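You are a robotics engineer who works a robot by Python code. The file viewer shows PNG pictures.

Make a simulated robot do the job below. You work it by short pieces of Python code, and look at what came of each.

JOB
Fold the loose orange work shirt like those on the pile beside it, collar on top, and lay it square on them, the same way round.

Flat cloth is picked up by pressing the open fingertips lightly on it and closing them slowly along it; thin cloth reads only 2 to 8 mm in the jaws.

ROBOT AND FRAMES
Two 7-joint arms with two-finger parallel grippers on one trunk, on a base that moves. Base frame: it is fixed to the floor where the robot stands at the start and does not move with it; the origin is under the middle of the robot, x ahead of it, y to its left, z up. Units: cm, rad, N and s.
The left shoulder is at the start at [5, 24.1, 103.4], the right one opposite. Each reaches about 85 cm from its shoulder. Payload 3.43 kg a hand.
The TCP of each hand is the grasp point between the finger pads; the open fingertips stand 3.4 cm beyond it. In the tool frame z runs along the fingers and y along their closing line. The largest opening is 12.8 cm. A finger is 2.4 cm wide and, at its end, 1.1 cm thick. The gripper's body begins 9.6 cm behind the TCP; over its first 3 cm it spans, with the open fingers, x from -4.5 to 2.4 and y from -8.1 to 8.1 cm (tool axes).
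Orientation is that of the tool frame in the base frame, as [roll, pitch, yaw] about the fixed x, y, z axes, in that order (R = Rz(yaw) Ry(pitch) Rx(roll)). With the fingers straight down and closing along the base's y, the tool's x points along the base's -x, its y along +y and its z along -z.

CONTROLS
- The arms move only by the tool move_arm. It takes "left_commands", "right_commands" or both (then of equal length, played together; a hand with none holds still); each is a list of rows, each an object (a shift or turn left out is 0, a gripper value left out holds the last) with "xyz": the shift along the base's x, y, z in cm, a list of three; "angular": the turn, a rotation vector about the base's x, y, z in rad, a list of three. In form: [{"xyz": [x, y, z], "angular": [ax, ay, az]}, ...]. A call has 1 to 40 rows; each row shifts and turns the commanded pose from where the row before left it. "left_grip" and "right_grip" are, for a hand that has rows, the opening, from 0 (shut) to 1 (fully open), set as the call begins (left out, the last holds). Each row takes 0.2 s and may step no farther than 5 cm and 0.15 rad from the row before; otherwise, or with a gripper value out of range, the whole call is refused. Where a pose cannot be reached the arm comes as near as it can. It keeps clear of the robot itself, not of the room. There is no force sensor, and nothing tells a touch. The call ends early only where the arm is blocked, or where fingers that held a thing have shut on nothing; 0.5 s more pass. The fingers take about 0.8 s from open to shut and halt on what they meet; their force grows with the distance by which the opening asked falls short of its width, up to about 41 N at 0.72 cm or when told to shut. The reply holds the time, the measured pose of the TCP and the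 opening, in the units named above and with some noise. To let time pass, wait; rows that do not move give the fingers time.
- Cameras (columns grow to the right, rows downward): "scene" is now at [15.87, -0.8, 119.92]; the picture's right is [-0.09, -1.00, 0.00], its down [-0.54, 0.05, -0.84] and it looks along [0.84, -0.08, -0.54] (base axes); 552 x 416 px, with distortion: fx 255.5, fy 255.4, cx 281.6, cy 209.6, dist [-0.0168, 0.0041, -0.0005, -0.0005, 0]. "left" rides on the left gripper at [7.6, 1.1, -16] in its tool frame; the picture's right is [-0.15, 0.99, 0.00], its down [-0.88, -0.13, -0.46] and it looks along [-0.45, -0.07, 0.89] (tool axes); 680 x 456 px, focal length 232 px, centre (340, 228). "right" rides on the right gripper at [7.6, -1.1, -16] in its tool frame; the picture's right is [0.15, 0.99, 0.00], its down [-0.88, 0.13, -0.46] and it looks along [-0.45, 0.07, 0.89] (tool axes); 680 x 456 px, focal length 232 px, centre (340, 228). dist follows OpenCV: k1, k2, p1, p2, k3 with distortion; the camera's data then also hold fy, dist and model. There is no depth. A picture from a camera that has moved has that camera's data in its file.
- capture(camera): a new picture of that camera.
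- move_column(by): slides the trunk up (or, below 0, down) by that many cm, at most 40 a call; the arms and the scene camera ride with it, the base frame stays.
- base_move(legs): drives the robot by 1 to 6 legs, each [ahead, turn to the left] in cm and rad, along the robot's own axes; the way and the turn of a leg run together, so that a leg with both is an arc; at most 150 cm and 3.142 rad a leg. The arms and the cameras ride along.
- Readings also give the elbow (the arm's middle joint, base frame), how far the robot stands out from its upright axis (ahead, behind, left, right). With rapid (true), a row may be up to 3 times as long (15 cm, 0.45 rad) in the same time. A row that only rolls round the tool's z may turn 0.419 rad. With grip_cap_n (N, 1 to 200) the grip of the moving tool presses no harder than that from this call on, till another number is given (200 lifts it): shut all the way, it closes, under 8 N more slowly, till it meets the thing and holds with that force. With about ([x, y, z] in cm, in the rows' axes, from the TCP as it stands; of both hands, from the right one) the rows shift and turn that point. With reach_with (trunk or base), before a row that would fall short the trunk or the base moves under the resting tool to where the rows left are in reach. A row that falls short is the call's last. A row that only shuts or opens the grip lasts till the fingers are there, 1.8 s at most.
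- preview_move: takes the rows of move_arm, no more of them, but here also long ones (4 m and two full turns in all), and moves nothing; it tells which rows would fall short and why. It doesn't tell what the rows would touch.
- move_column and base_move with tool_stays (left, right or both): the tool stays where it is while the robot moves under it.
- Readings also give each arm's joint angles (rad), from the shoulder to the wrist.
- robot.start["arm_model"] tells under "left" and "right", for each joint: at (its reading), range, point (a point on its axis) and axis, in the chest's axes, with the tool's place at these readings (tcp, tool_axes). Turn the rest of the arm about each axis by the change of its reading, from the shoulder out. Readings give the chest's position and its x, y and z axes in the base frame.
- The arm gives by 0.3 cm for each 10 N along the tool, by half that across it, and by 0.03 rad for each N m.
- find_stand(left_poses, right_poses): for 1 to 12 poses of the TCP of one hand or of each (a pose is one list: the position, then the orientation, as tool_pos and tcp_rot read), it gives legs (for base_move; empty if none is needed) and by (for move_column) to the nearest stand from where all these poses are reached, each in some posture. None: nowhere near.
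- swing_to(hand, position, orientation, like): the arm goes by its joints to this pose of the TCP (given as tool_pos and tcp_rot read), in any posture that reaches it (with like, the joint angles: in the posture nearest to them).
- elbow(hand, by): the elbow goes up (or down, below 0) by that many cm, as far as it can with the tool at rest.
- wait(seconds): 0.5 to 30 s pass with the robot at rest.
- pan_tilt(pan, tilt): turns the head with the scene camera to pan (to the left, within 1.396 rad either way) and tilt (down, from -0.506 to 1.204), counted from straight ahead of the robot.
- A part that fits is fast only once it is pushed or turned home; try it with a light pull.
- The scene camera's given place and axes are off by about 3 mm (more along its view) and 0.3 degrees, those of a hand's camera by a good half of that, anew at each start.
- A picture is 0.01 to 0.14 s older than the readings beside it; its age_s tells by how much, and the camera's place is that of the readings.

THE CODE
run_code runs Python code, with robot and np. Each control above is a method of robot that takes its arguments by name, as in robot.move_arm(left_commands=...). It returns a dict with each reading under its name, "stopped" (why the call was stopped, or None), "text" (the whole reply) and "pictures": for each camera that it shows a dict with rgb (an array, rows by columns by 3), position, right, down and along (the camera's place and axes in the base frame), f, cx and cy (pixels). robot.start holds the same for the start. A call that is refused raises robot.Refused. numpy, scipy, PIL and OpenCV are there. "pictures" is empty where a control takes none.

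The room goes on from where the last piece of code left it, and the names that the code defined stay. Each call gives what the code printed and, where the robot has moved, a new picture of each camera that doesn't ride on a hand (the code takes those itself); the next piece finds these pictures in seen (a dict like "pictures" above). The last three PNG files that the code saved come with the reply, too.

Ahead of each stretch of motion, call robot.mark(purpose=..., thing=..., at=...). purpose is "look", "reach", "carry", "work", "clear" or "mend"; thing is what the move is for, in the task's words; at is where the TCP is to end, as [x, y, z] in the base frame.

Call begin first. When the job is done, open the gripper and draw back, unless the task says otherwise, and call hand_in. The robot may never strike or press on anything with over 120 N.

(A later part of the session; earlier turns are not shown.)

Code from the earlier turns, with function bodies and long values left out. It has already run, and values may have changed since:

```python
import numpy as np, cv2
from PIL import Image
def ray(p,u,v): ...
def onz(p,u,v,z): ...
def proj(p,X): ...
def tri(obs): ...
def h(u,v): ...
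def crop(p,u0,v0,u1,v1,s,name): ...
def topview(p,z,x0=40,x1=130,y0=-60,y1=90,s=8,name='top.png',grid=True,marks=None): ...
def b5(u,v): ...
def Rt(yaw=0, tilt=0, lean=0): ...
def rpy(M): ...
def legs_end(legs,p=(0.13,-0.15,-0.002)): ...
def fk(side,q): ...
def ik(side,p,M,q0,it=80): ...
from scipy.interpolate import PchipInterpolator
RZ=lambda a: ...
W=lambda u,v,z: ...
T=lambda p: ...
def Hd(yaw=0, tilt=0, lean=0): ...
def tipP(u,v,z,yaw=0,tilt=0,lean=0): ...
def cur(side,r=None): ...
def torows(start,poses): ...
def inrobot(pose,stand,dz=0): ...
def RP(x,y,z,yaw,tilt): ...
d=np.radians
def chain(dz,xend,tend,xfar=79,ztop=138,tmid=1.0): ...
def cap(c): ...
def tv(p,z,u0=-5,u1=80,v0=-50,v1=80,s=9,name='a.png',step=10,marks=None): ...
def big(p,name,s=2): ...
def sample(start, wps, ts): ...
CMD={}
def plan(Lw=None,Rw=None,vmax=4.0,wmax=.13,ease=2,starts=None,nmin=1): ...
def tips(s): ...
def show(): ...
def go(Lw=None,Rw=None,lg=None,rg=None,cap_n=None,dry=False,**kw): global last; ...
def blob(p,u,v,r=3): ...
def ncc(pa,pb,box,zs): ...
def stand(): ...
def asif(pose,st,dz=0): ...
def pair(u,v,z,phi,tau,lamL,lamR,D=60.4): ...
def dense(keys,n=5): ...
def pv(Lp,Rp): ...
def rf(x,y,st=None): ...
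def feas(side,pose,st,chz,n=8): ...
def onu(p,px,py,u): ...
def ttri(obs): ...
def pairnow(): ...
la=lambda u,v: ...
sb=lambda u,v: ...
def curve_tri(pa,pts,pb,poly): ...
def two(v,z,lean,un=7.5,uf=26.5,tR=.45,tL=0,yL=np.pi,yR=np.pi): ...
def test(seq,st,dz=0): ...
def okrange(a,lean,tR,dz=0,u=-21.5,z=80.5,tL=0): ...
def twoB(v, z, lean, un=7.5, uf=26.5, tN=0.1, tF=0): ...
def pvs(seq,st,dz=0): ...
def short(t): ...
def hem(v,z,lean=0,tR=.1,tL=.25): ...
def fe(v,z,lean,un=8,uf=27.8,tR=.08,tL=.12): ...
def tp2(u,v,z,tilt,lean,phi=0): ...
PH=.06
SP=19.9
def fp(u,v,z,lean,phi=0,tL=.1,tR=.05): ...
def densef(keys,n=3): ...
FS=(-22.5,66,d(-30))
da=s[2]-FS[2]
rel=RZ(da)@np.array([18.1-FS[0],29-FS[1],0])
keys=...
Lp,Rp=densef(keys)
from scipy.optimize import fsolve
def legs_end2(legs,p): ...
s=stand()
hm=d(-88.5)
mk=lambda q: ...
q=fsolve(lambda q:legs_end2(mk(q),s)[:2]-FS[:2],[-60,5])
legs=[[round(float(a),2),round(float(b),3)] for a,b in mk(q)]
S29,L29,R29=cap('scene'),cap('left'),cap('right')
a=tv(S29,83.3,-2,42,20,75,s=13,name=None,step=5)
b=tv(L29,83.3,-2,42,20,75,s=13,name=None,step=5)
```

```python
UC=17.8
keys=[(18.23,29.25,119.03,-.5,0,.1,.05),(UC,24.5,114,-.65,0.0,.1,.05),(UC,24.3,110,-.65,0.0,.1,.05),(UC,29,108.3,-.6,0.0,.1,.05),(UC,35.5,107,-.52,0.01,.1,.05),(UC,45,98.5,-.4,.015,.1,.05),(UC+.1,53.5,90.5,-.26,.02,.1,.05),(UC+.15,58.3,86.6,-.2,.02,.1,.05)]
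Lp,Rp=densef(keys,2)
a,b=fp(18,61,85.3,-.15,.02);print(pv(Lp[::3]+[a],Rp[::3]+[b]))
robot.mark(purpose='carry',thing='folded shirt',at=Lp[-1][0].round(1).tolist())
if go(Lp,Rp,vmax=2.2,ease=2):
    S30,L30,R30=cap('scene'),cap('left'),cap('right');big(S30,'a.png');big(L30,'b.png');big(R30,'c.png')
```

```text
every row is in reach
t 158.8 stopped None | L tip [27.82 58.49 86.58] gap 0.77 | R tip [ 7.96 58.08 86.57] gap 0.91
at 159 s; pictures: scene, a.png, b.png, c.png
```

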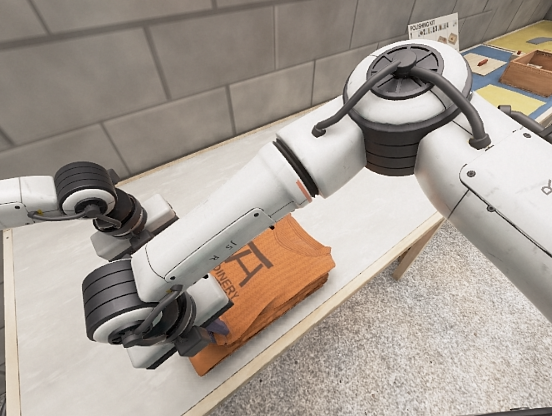

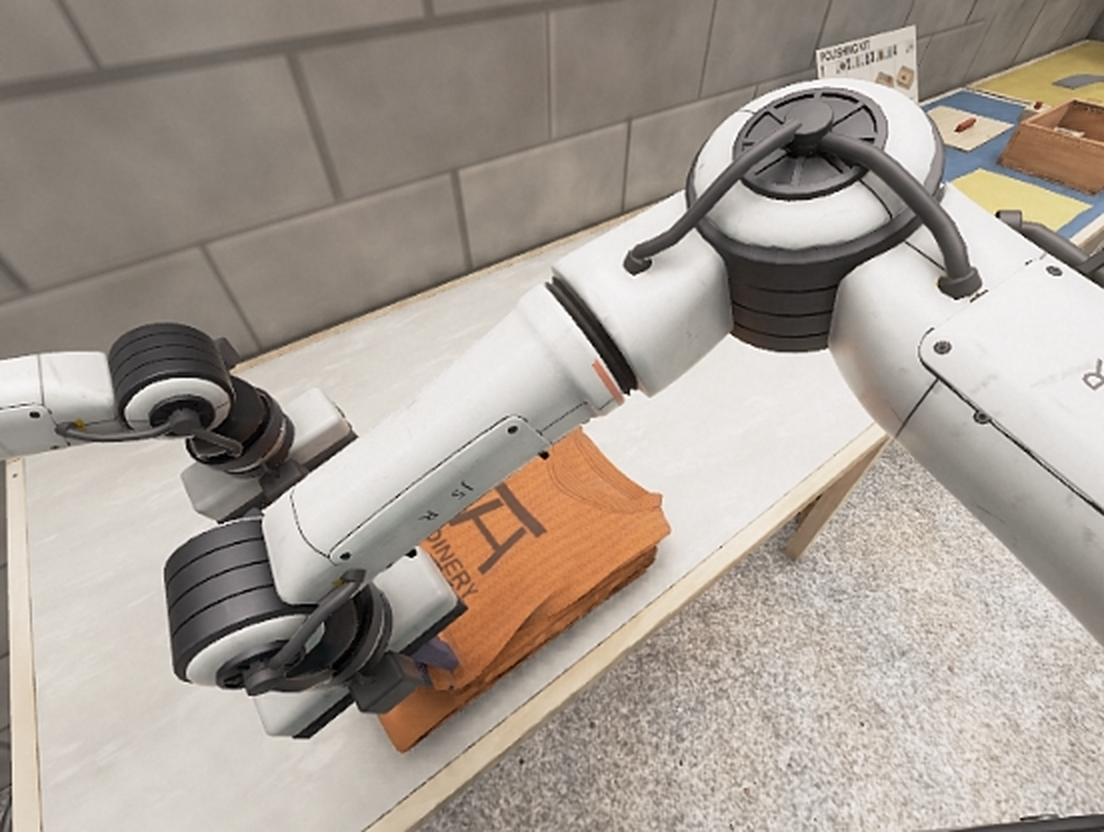

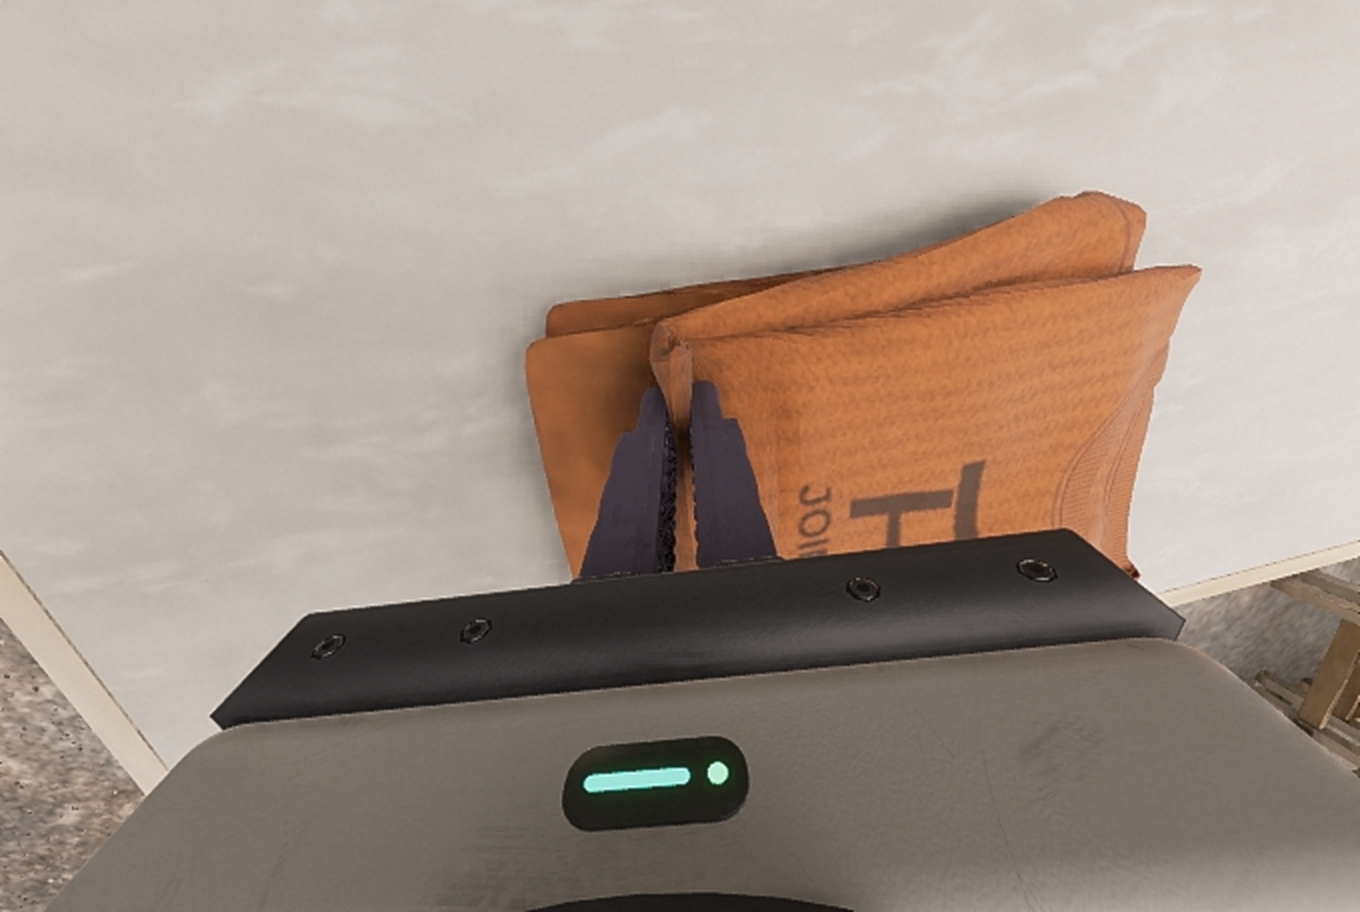

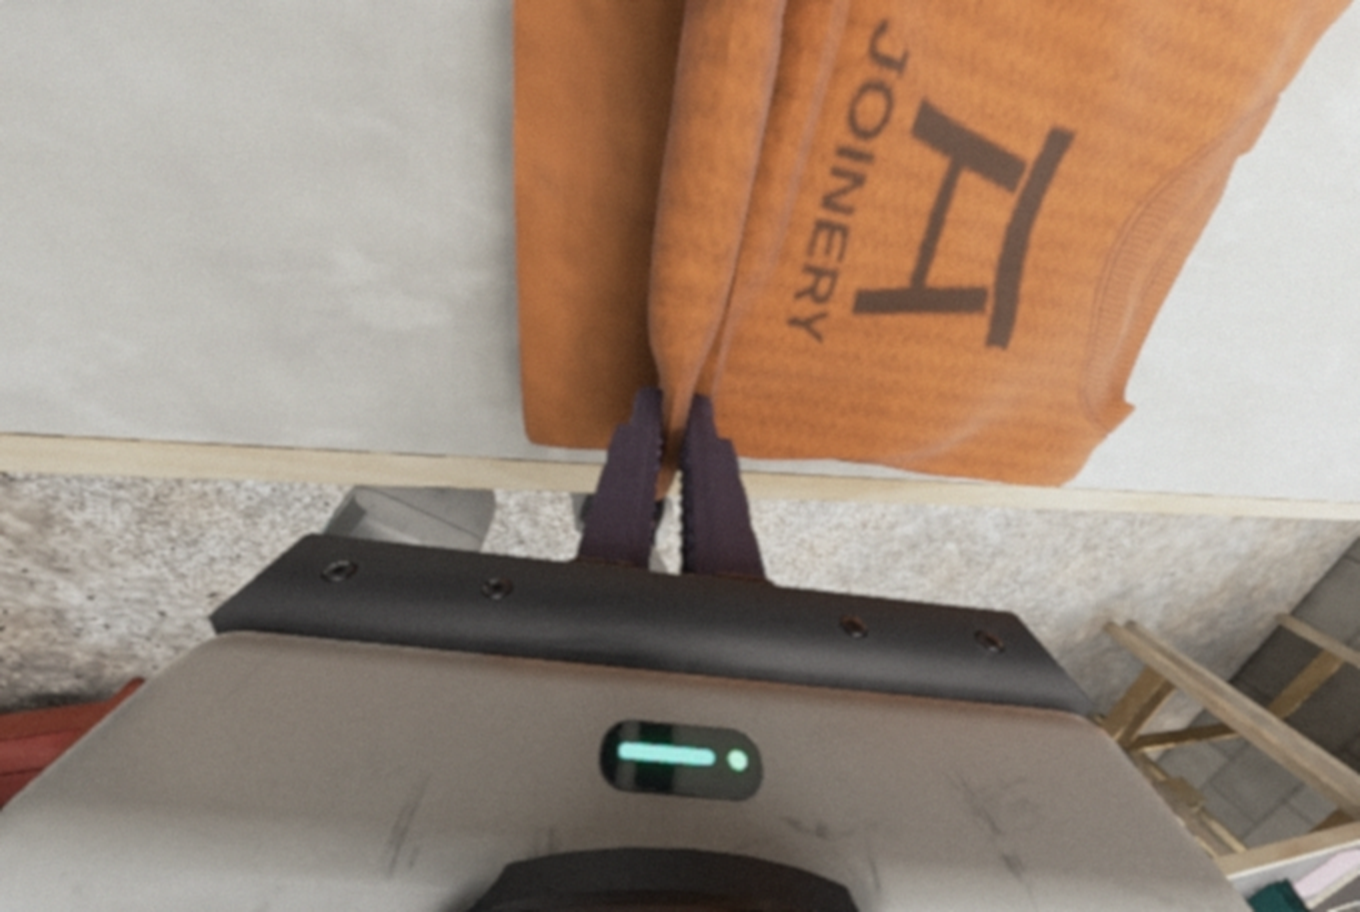

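```python
for n,o in dict(neckN=[(S30,*h(662,494)),(R30,*h(1134,405)),(L30,*h(1139,572))],shN=[(S30,*h(669,532)),(R30,*h(1066,485))],barN=[(S30,*h(545,533)),(R30,*h(1007,347))],barF=[(L30,*h(986,462)),(R30,*h(1075,131))],neckF=[(L30,*h(1160,383)),(R30,*h(1249,152))],J=[(L30,*h(826,488)),(R30,*h(905,55))]).items(): print(n,ttri(o))
for z in (83.5,84.5,85.5):
    print(z,'shF',T(onz(L30,*h(1200,268),z)).round(1),'hemF',T(onz(L30,*h(1145,210),z)).round(1),T(onz(L30,*h(1092,192),z)).round(1),'mid',T(onz(L30,*h(900,305),z)).round(1))
tv(L30,84.6,12,42,20,72,s=22,name='a.png',step=5);tv(R30,84.8,-2,30,20,72,s=22,name='b.png',step=5);crop(S30,180,200,350,390,6,'c.png')
```

```text
neckN (array([10.2, 27.7, 84.4]), [0.23, 0.34, 0.43])
shN (array([ 5.2, 31.6, 85.6]), [0.24, 0.24])
barN (array([12.9, 43. , 87.3]), [0.07, 0.07])
barF (array([22. , 42.3, 85.9]), [0.37, 0.37])
neckF (array([24. , 29.5, 84.3]), [0.36, 0.36])
J (array([22.4, 51.6, 86.1]), [0.22, 0.22])
83.5 shF [30.1 26.9 83.5] hemF [33.6 31.6 83.5] [34.8 35.1 83.5] mid [30.6 45.8 83.5]
84.5 shF [30.2 28.4 84.5] hemF [33.6 32.9 84.5] [34.7 36.3 84.5] mid [30.7 46.5 84.5]
85.5 shF [30.4 29.9 85.5] hemF [33.6 34.2 85.5] [34.7 37.4 85.5] mid [30.9 47.2 85.5]
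at 159 s; pictures: a.png, b.png, c.png
```

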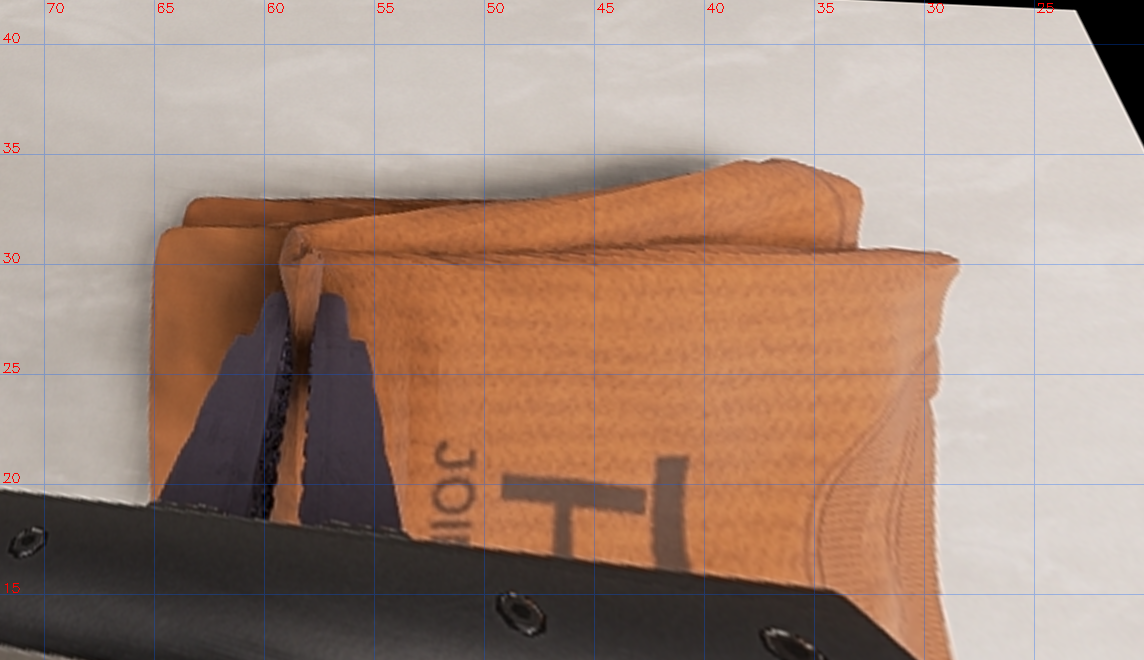

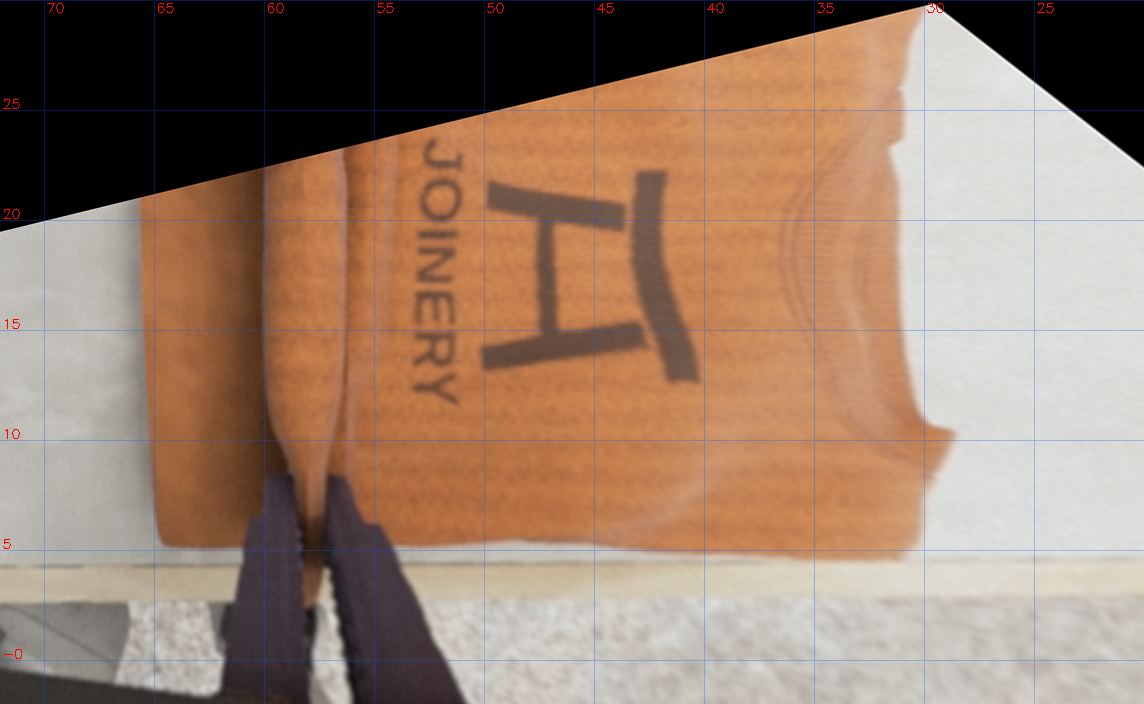

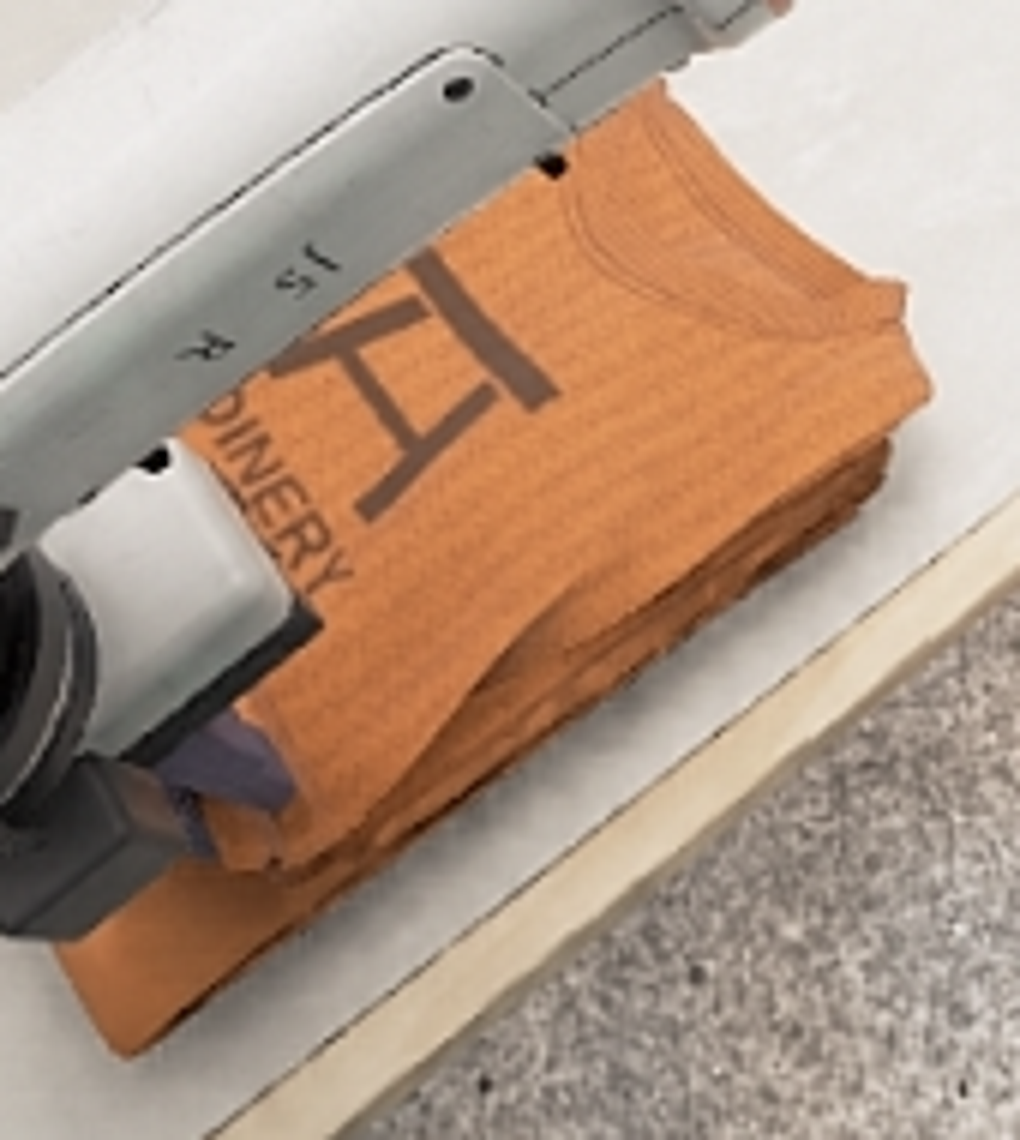

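```python
a,b=fp(17.95,61.4,85.0,-.14,.02)
a1,b1=fp(17.95,62.2,85.3,-.1,.02)
a2,b2=fp(17.95,64.3,86.6,0,.02);a3,b3=fp(18.2,63,95,0,.02)
txt=pv([a,a1,a2,a3],[b,b1,b2,b3]);print(txt)
if 'every' in txt:
    robot.mark(purpose='carry',thing='folded shirt',at=a[0].round(1).tolist())
    go([a],[b],vmax=1.0,ease=1)
    S31,L31,R31=cap('scene'),cap('left'),cap('right')
    tv(L31,84.6,12,42,20,72,s=22,name='a.png',step=5);tv(R31,85.5,-2,30,20,72,s=22,name='b.png',step=5);crop(S31,180,200,350,390,6,'c.png')
```

```text
every row is in reach
t 160.5 stopped None | L tip [27.86 61.24 85.41] gap 0.79 | R tip [ 8.04 60.84 85.43] gap 0.96
at 161 s; pictures: scene, a.png, b.png, c.png
```

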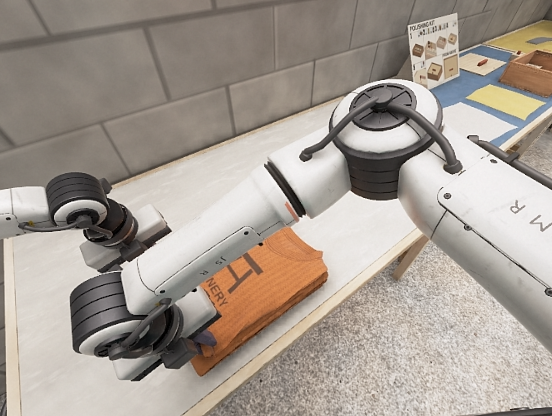

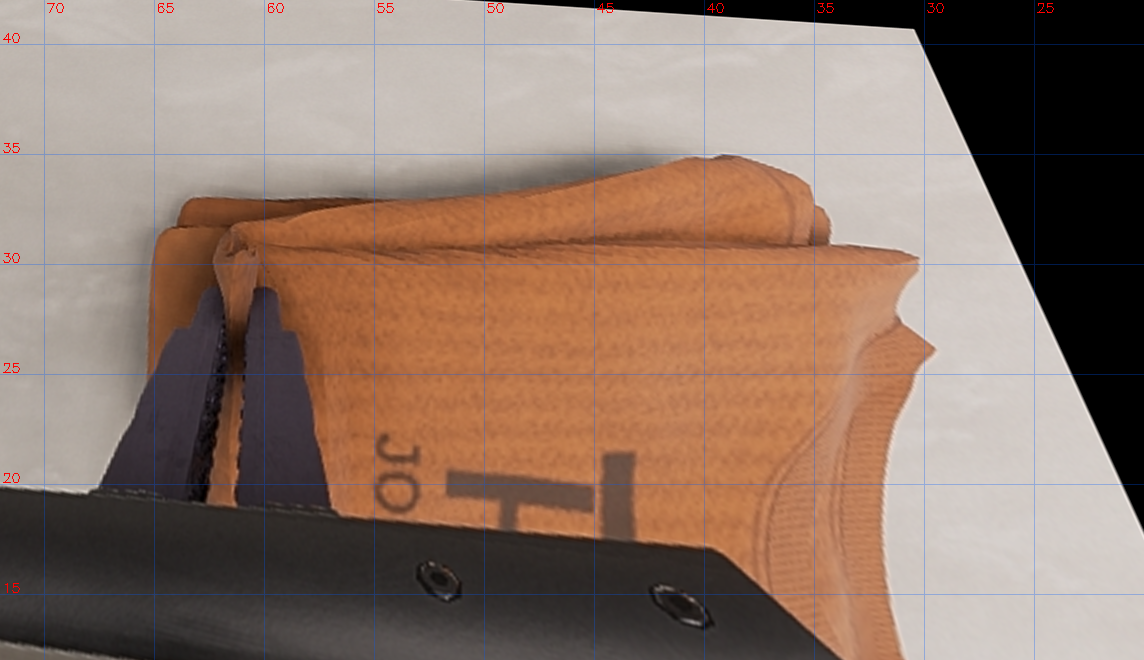

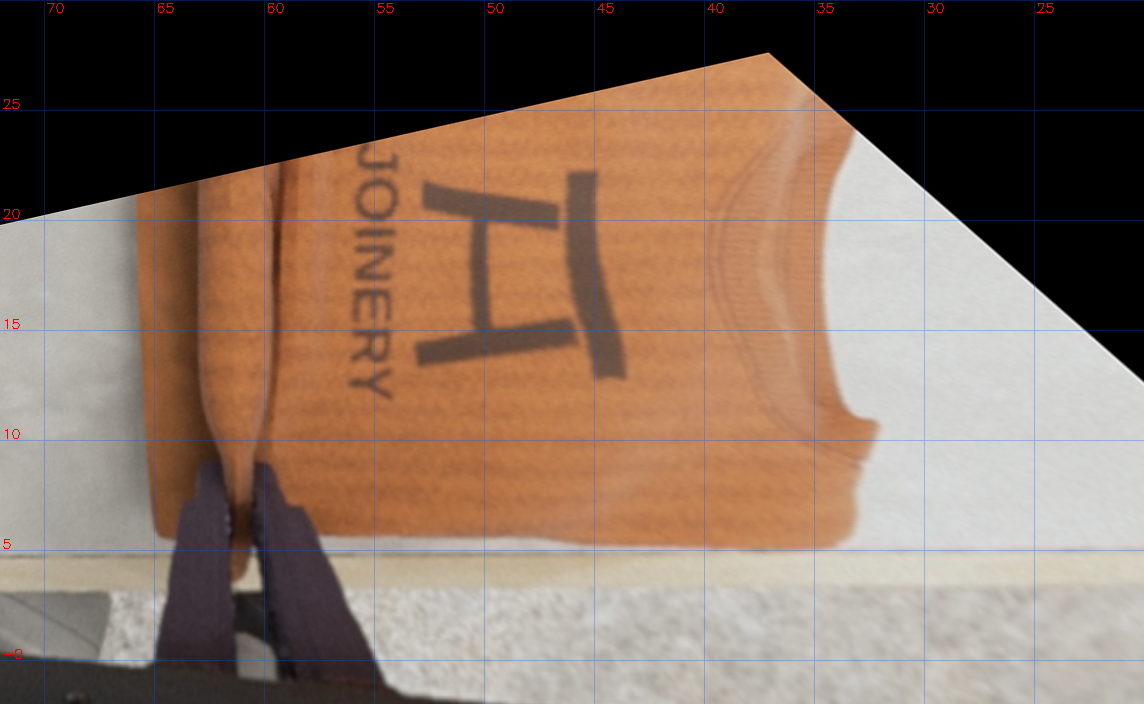

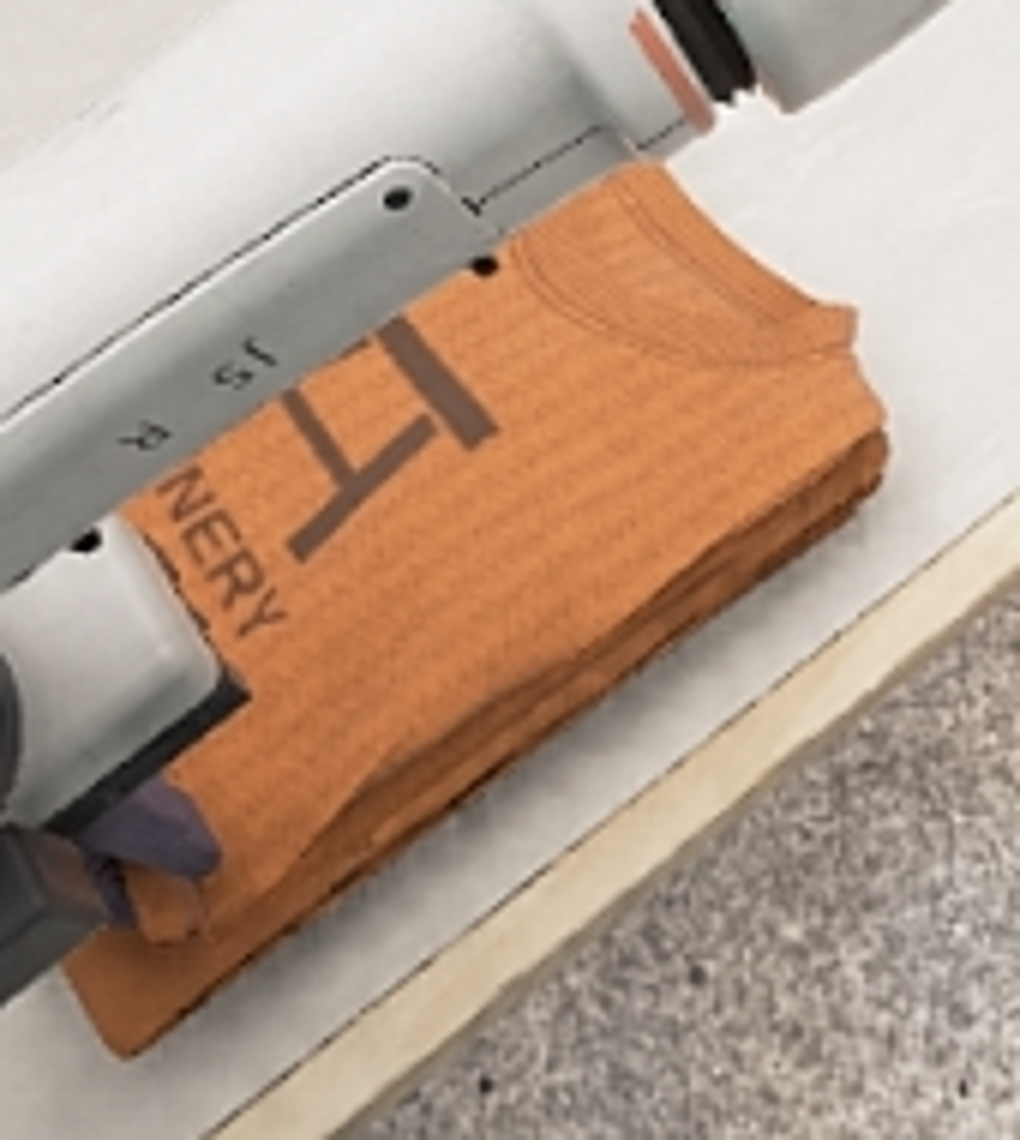

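```python
a1,b1=fp(17.95,61.9,85.8,-.12,.02)
a2,b2=fp(17.95,63.8,87.0,0,.02);a3,b3=fp(18.2,63,94,0,.02)
aF=tp2(36,58,98,.2,0);bF=tp2(3,42,100,0,0)
txt=pv([a1,a2,a3,aF],[b1,b2,b3,bF]);print(txt)
if 'every' in txt:
    robot.mark(purpose='clear',thing='folded shirt',at=aF[0].round(1).tolist())
    go([a1],[b1],lg=3.4,rg=3.4,nmin=3,ease=0)
    go([a2,a3,aF],[b2,b3,bF],vmax=3,ease=2)
    S32,L32,R32=cap('scene'),cap('left'),cap('right')
    big(L32,'a.png');big(R32,'b.png');crop(S32,130,180,350,400,5,'c.png')
```

```text
every row is in reach
t 161.9 stopped None | L tip [27.82 62.1  85.83] gap 3.38 | R tip [ 7.95 61.72 85.85] gap 3.36
t 165.2 stopped None | L tip [35.95 58.01 98.  ] gap 3.38 | R tip [  2.97  41.95 100.02] gap 3.36
at 165 s; pictures: scene, a.png, b.png, c.png
```

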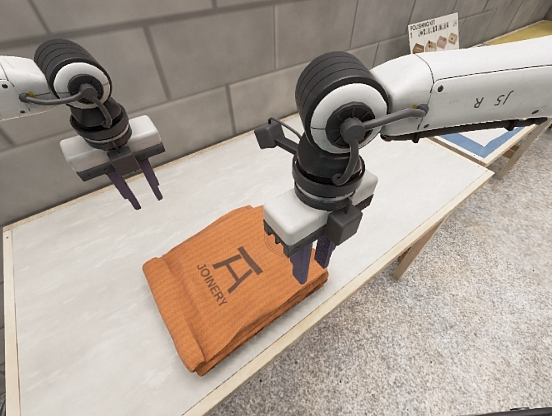

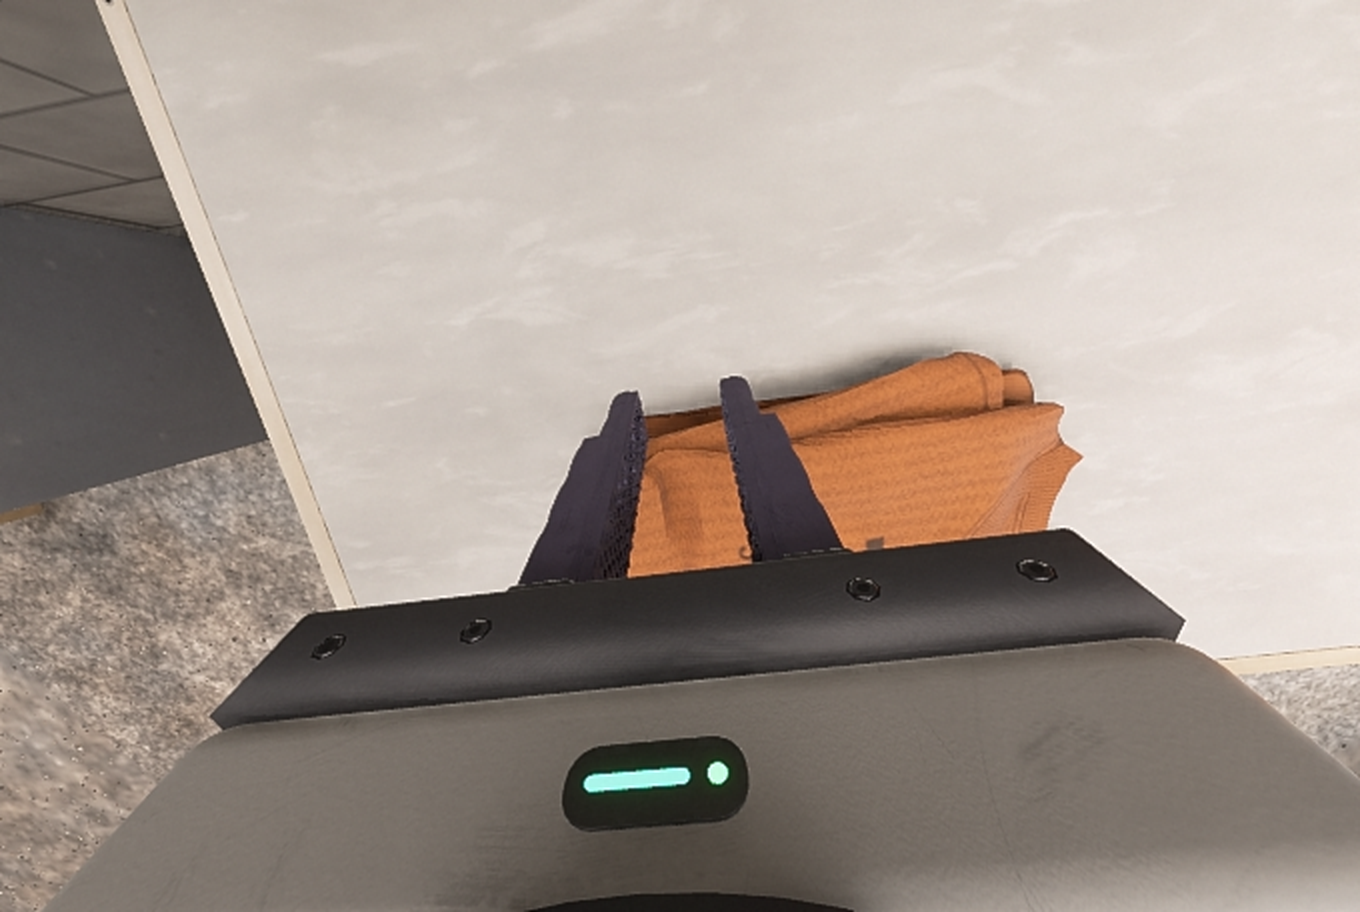

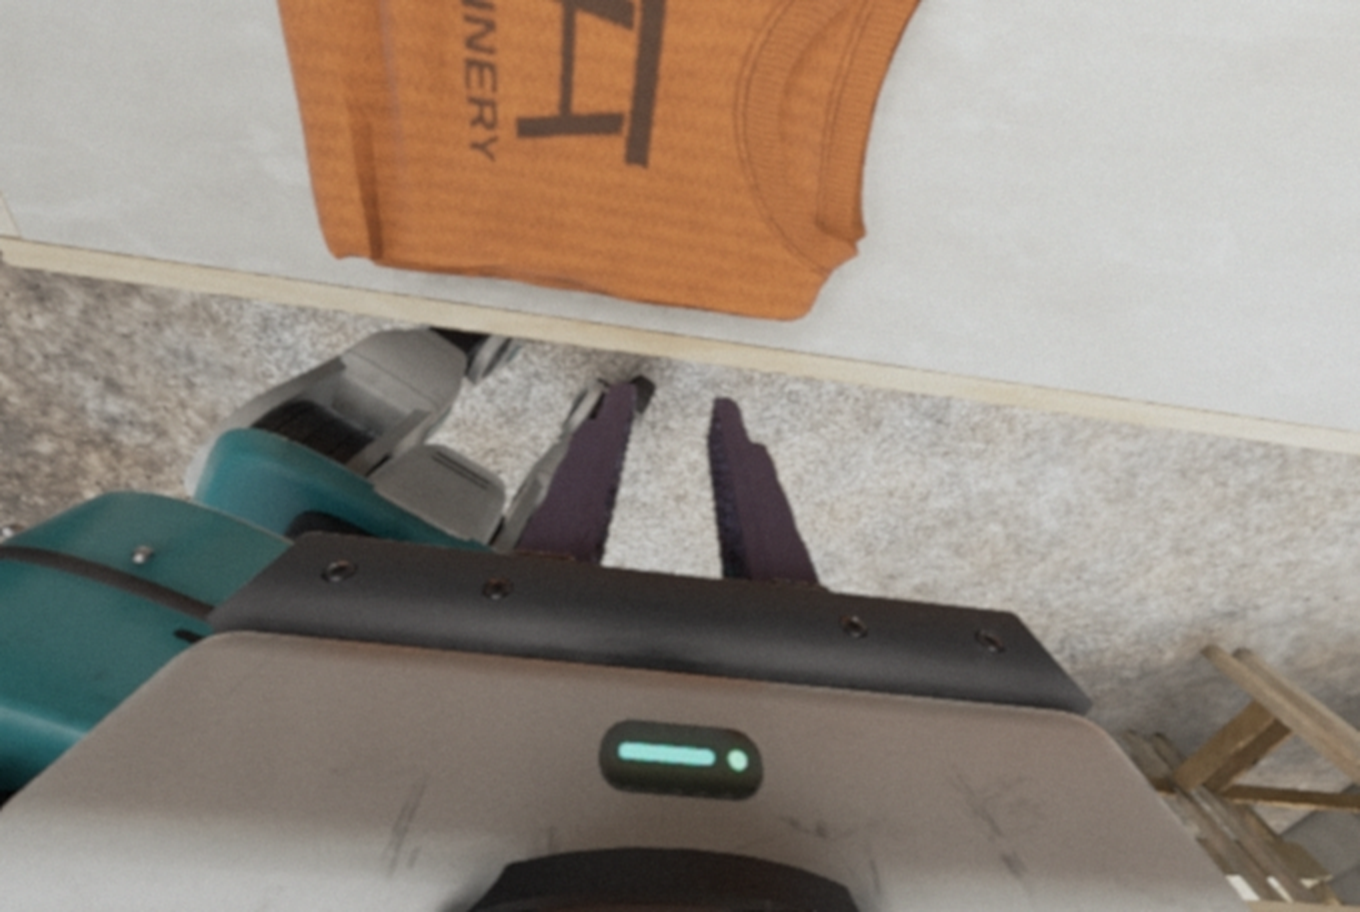

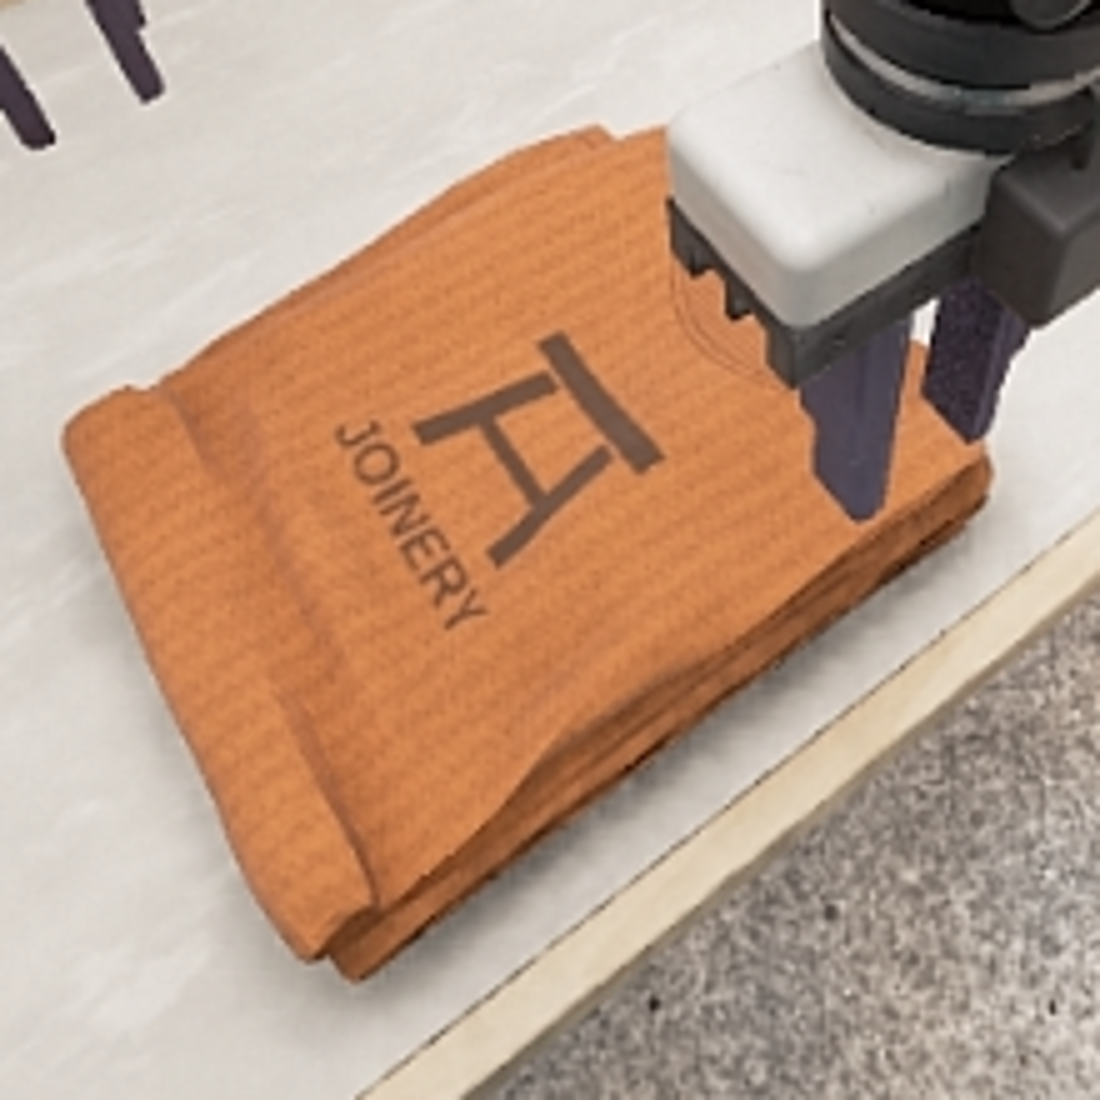

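```python
sc=lambda u,v:(130+u/5-.4,180+v/5-.4)
for n,o in dict(barN=[(S32,*sc(663,457)),(R32,*h(648,166))],legN=[(S32,*sc(504,566)),(R32,*h(518,137))],Y=[(S32,*sc(470,622)),(R32,*h(482,158))],foldN=[(S32,*sc(308,961)),(R32,*h(337,257))],creaseN=[(S32,*sc(378,905)),(R32,*h(381,259))],hemF=[(S32,*sc(600,126)),(L32,*h(996,362))],J=[(S32,*sc(340,432)),(L32,*h(742,551))],barF=[(S32,*sc(560,332)),(L32,*h(882,537))]).items(): print(n,ttri(o))
pile=[(4.8,64.7),(31.2,65.2),(32.6,33.5),(25.7,29.8),(11,29.3),(5.5,32.6)]
tv(S32,86,-2,42,20,75,s=16,name='a.png',step=5,marks=pile);tv(R32,86,-2,26,20,75,s=16,name='b.png',step=5,marks=pile);tv(L32,85,16,42,20,75,s=16,name='c.png',step=5,marks=pile)
```

```text
barN (array([13.1, 45.4, 87.4]), [0.05, 0.05])
legN (array([13.4, 53.2, 86.4]), [0.06, 0.06])
Y (array([12.1, 55.4, 86.5]), [0.02, 0.02])
foldN (array([ 5.1, 65.3, 86.1]), [0.07, 0.07])
creaseN (array([ 5.4, 62.7, 85.7]), [0.09, 0.09])
hemF (array([33.9, 35.9, 83.9]), [0.16, 0.16])
J (array([22.8, 55.7, 86.8]), [0.22, 0.22])
barF (array([22.2, 45.1, 85.9]), [0.25, 0.25])
at 165 s; pictures: a.png, b.png, c.png
```

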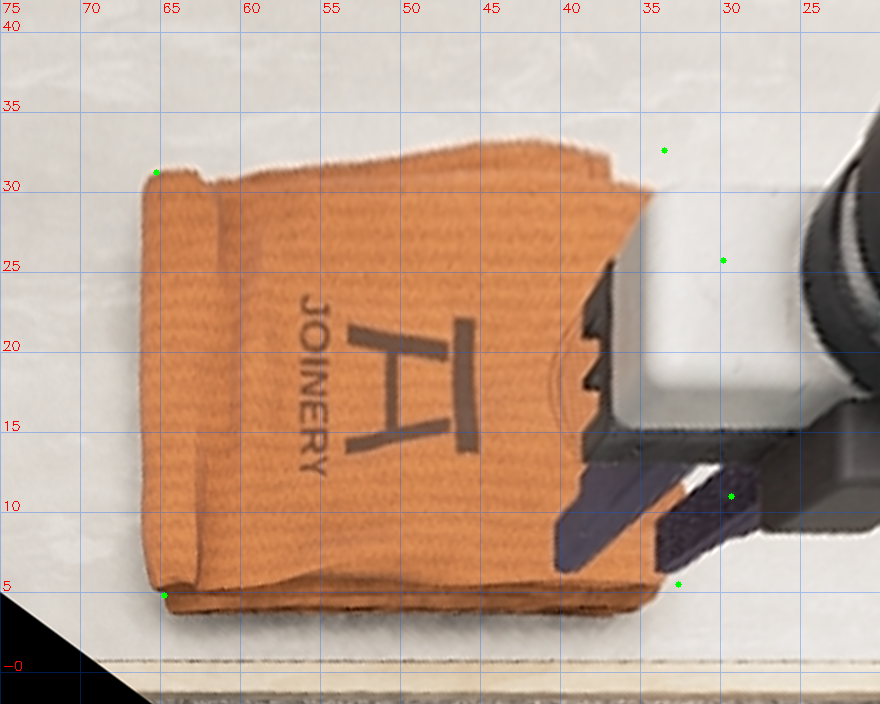

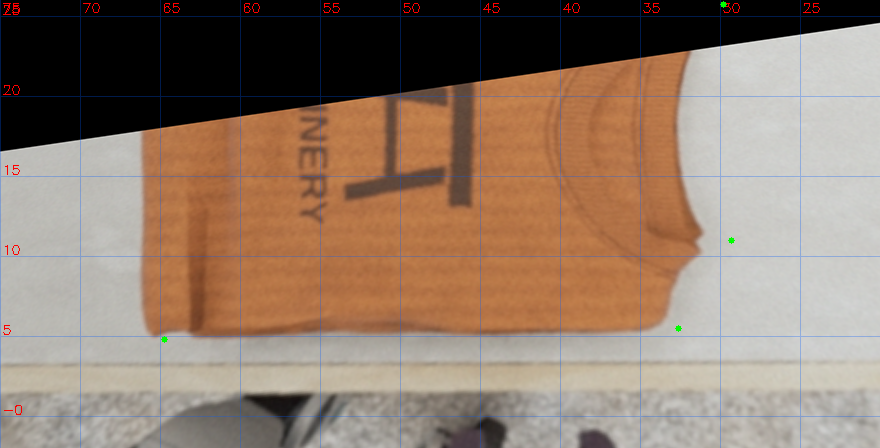

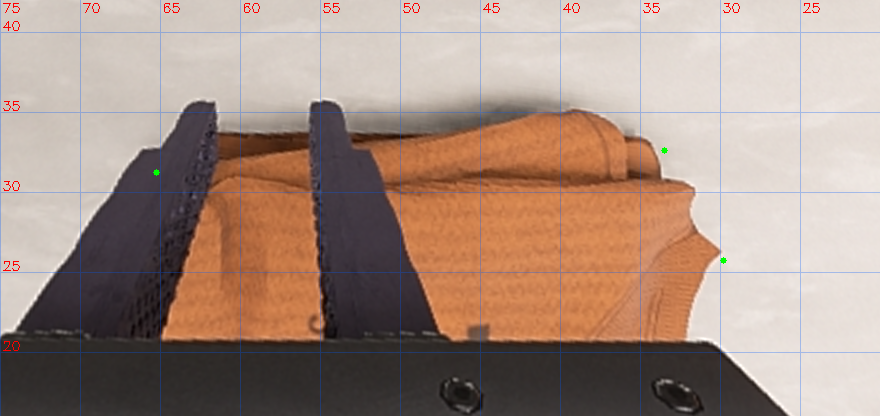

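```python
def avg(c,n=6):
    ps=[cap(c) for _ in range(n)];p=dict(ps[-1]);p['rgb']=np.mean([q['rgb'].astype(float) for q in ps],0).round().astype(np.uint8);return p
Sa,La_,Ra_=avg('scene'),avg('left'),avg('right')
def sweep(pa,pb,box,zs,s=6,sig=9):
    C=[]
    for z in zs:
        im=[]
        for p in (pa,pb):
            g=np.log(tv(p,z,*box,s=s,name=None,step=0).astype(np.float32).mean(2)+5);im.append(cv2.GaussianBlur(g,(0,0),1.0)-cv2.GaussianBlur(g,(0,0),4))
        G=lambda x:cv2.GaussianBlur(x,(0,0),sig)
        C.append(G(im[0]*im[1])/np.sqrt(G(im[0]**2)*G(im[1]**2)+1e-12))
    C=np.array(C);return zs[C.argmax(0)],C.max(0)
zs=np.arange(83,90.1,.1);box=(4,34,28,68)
for pb in (Ra_,La_):
    Z,Q=sweep(Sa,pb,box,zs)
    print('   v:',' '.join('%5d'%v for v in range(65,30,-3)))
    for u in range(32,5,-3):
        print('u %2d:'%u,' '.join(('%5.1f'%Z[int((34-u)*6),int((68-v)*6)] if Q[int((34-u)*6),int((68-v)*6)]>.5 else '    .') for v in range(65,30,-3)))
crop(Sa,130,180,350,400,5,'a.png');crop(La_,300,160,560,300,5,'b.png');crop(Ra_,130,0,480,180,4,'c.png')
```

```text
v:    65    62    59    56    53    50    47    44    41    38    35    32
u 32:     .     .     .     .     .     .     .     .     .     .     .     .
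u 29:     .     .     .     .     .     .     .     .     .     .     .     .
u 26:     .     .     .     .     .     .     .     .     .     .     .     .
u 23:     .     .     .     .     .     .     .     .     .     .     .     .
u 20:     .     .     .     .     .     .     .     .     .     .     .     .
u 17:     .     .     .     .     .  86.1  86.3  86.5     .     .     .     .
u 14:     .     .     .  86.2  86.3  86.6  87.1  87.2     .     .     .     .
u 11:  85.9  86.6  86.2  86.2  86.4  86.9  87.3  87.1     .     .     .     .
u  8:     .     .  85.7  86.2  86.2     .     .     .     .     .     .     .
   v:    65    62    59    56    53    50    47    44    41    38    35    32
u 32:     .     .  83.5  83.6  84.0  84.0  87.1  87.2  87.2     .     .     .
u 29:     .     .     .     .     .     .     .  86.9     .     .     .     .
u 26:     .     .     .     .     .     .     .     .     .     .     .     .
u 23:     .     .     .     .     .     .     .     .     .     .     .     .
u 20:     .     .     .     .     .     .     .     .     .     .     .     .
u 17:     .     .     .     .     .     .     .     .     .     .     .     .
u 14:     .     .     .     .     .     .     .     .     .     .     .     .
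u 11:     .     .     .     .     .     .     .     .     .     .     .     .
u  8:     .     .     .     .     .     .     .     .     .     .     .     .
at 165 s; pictures: a.png, b.png, c.png
```

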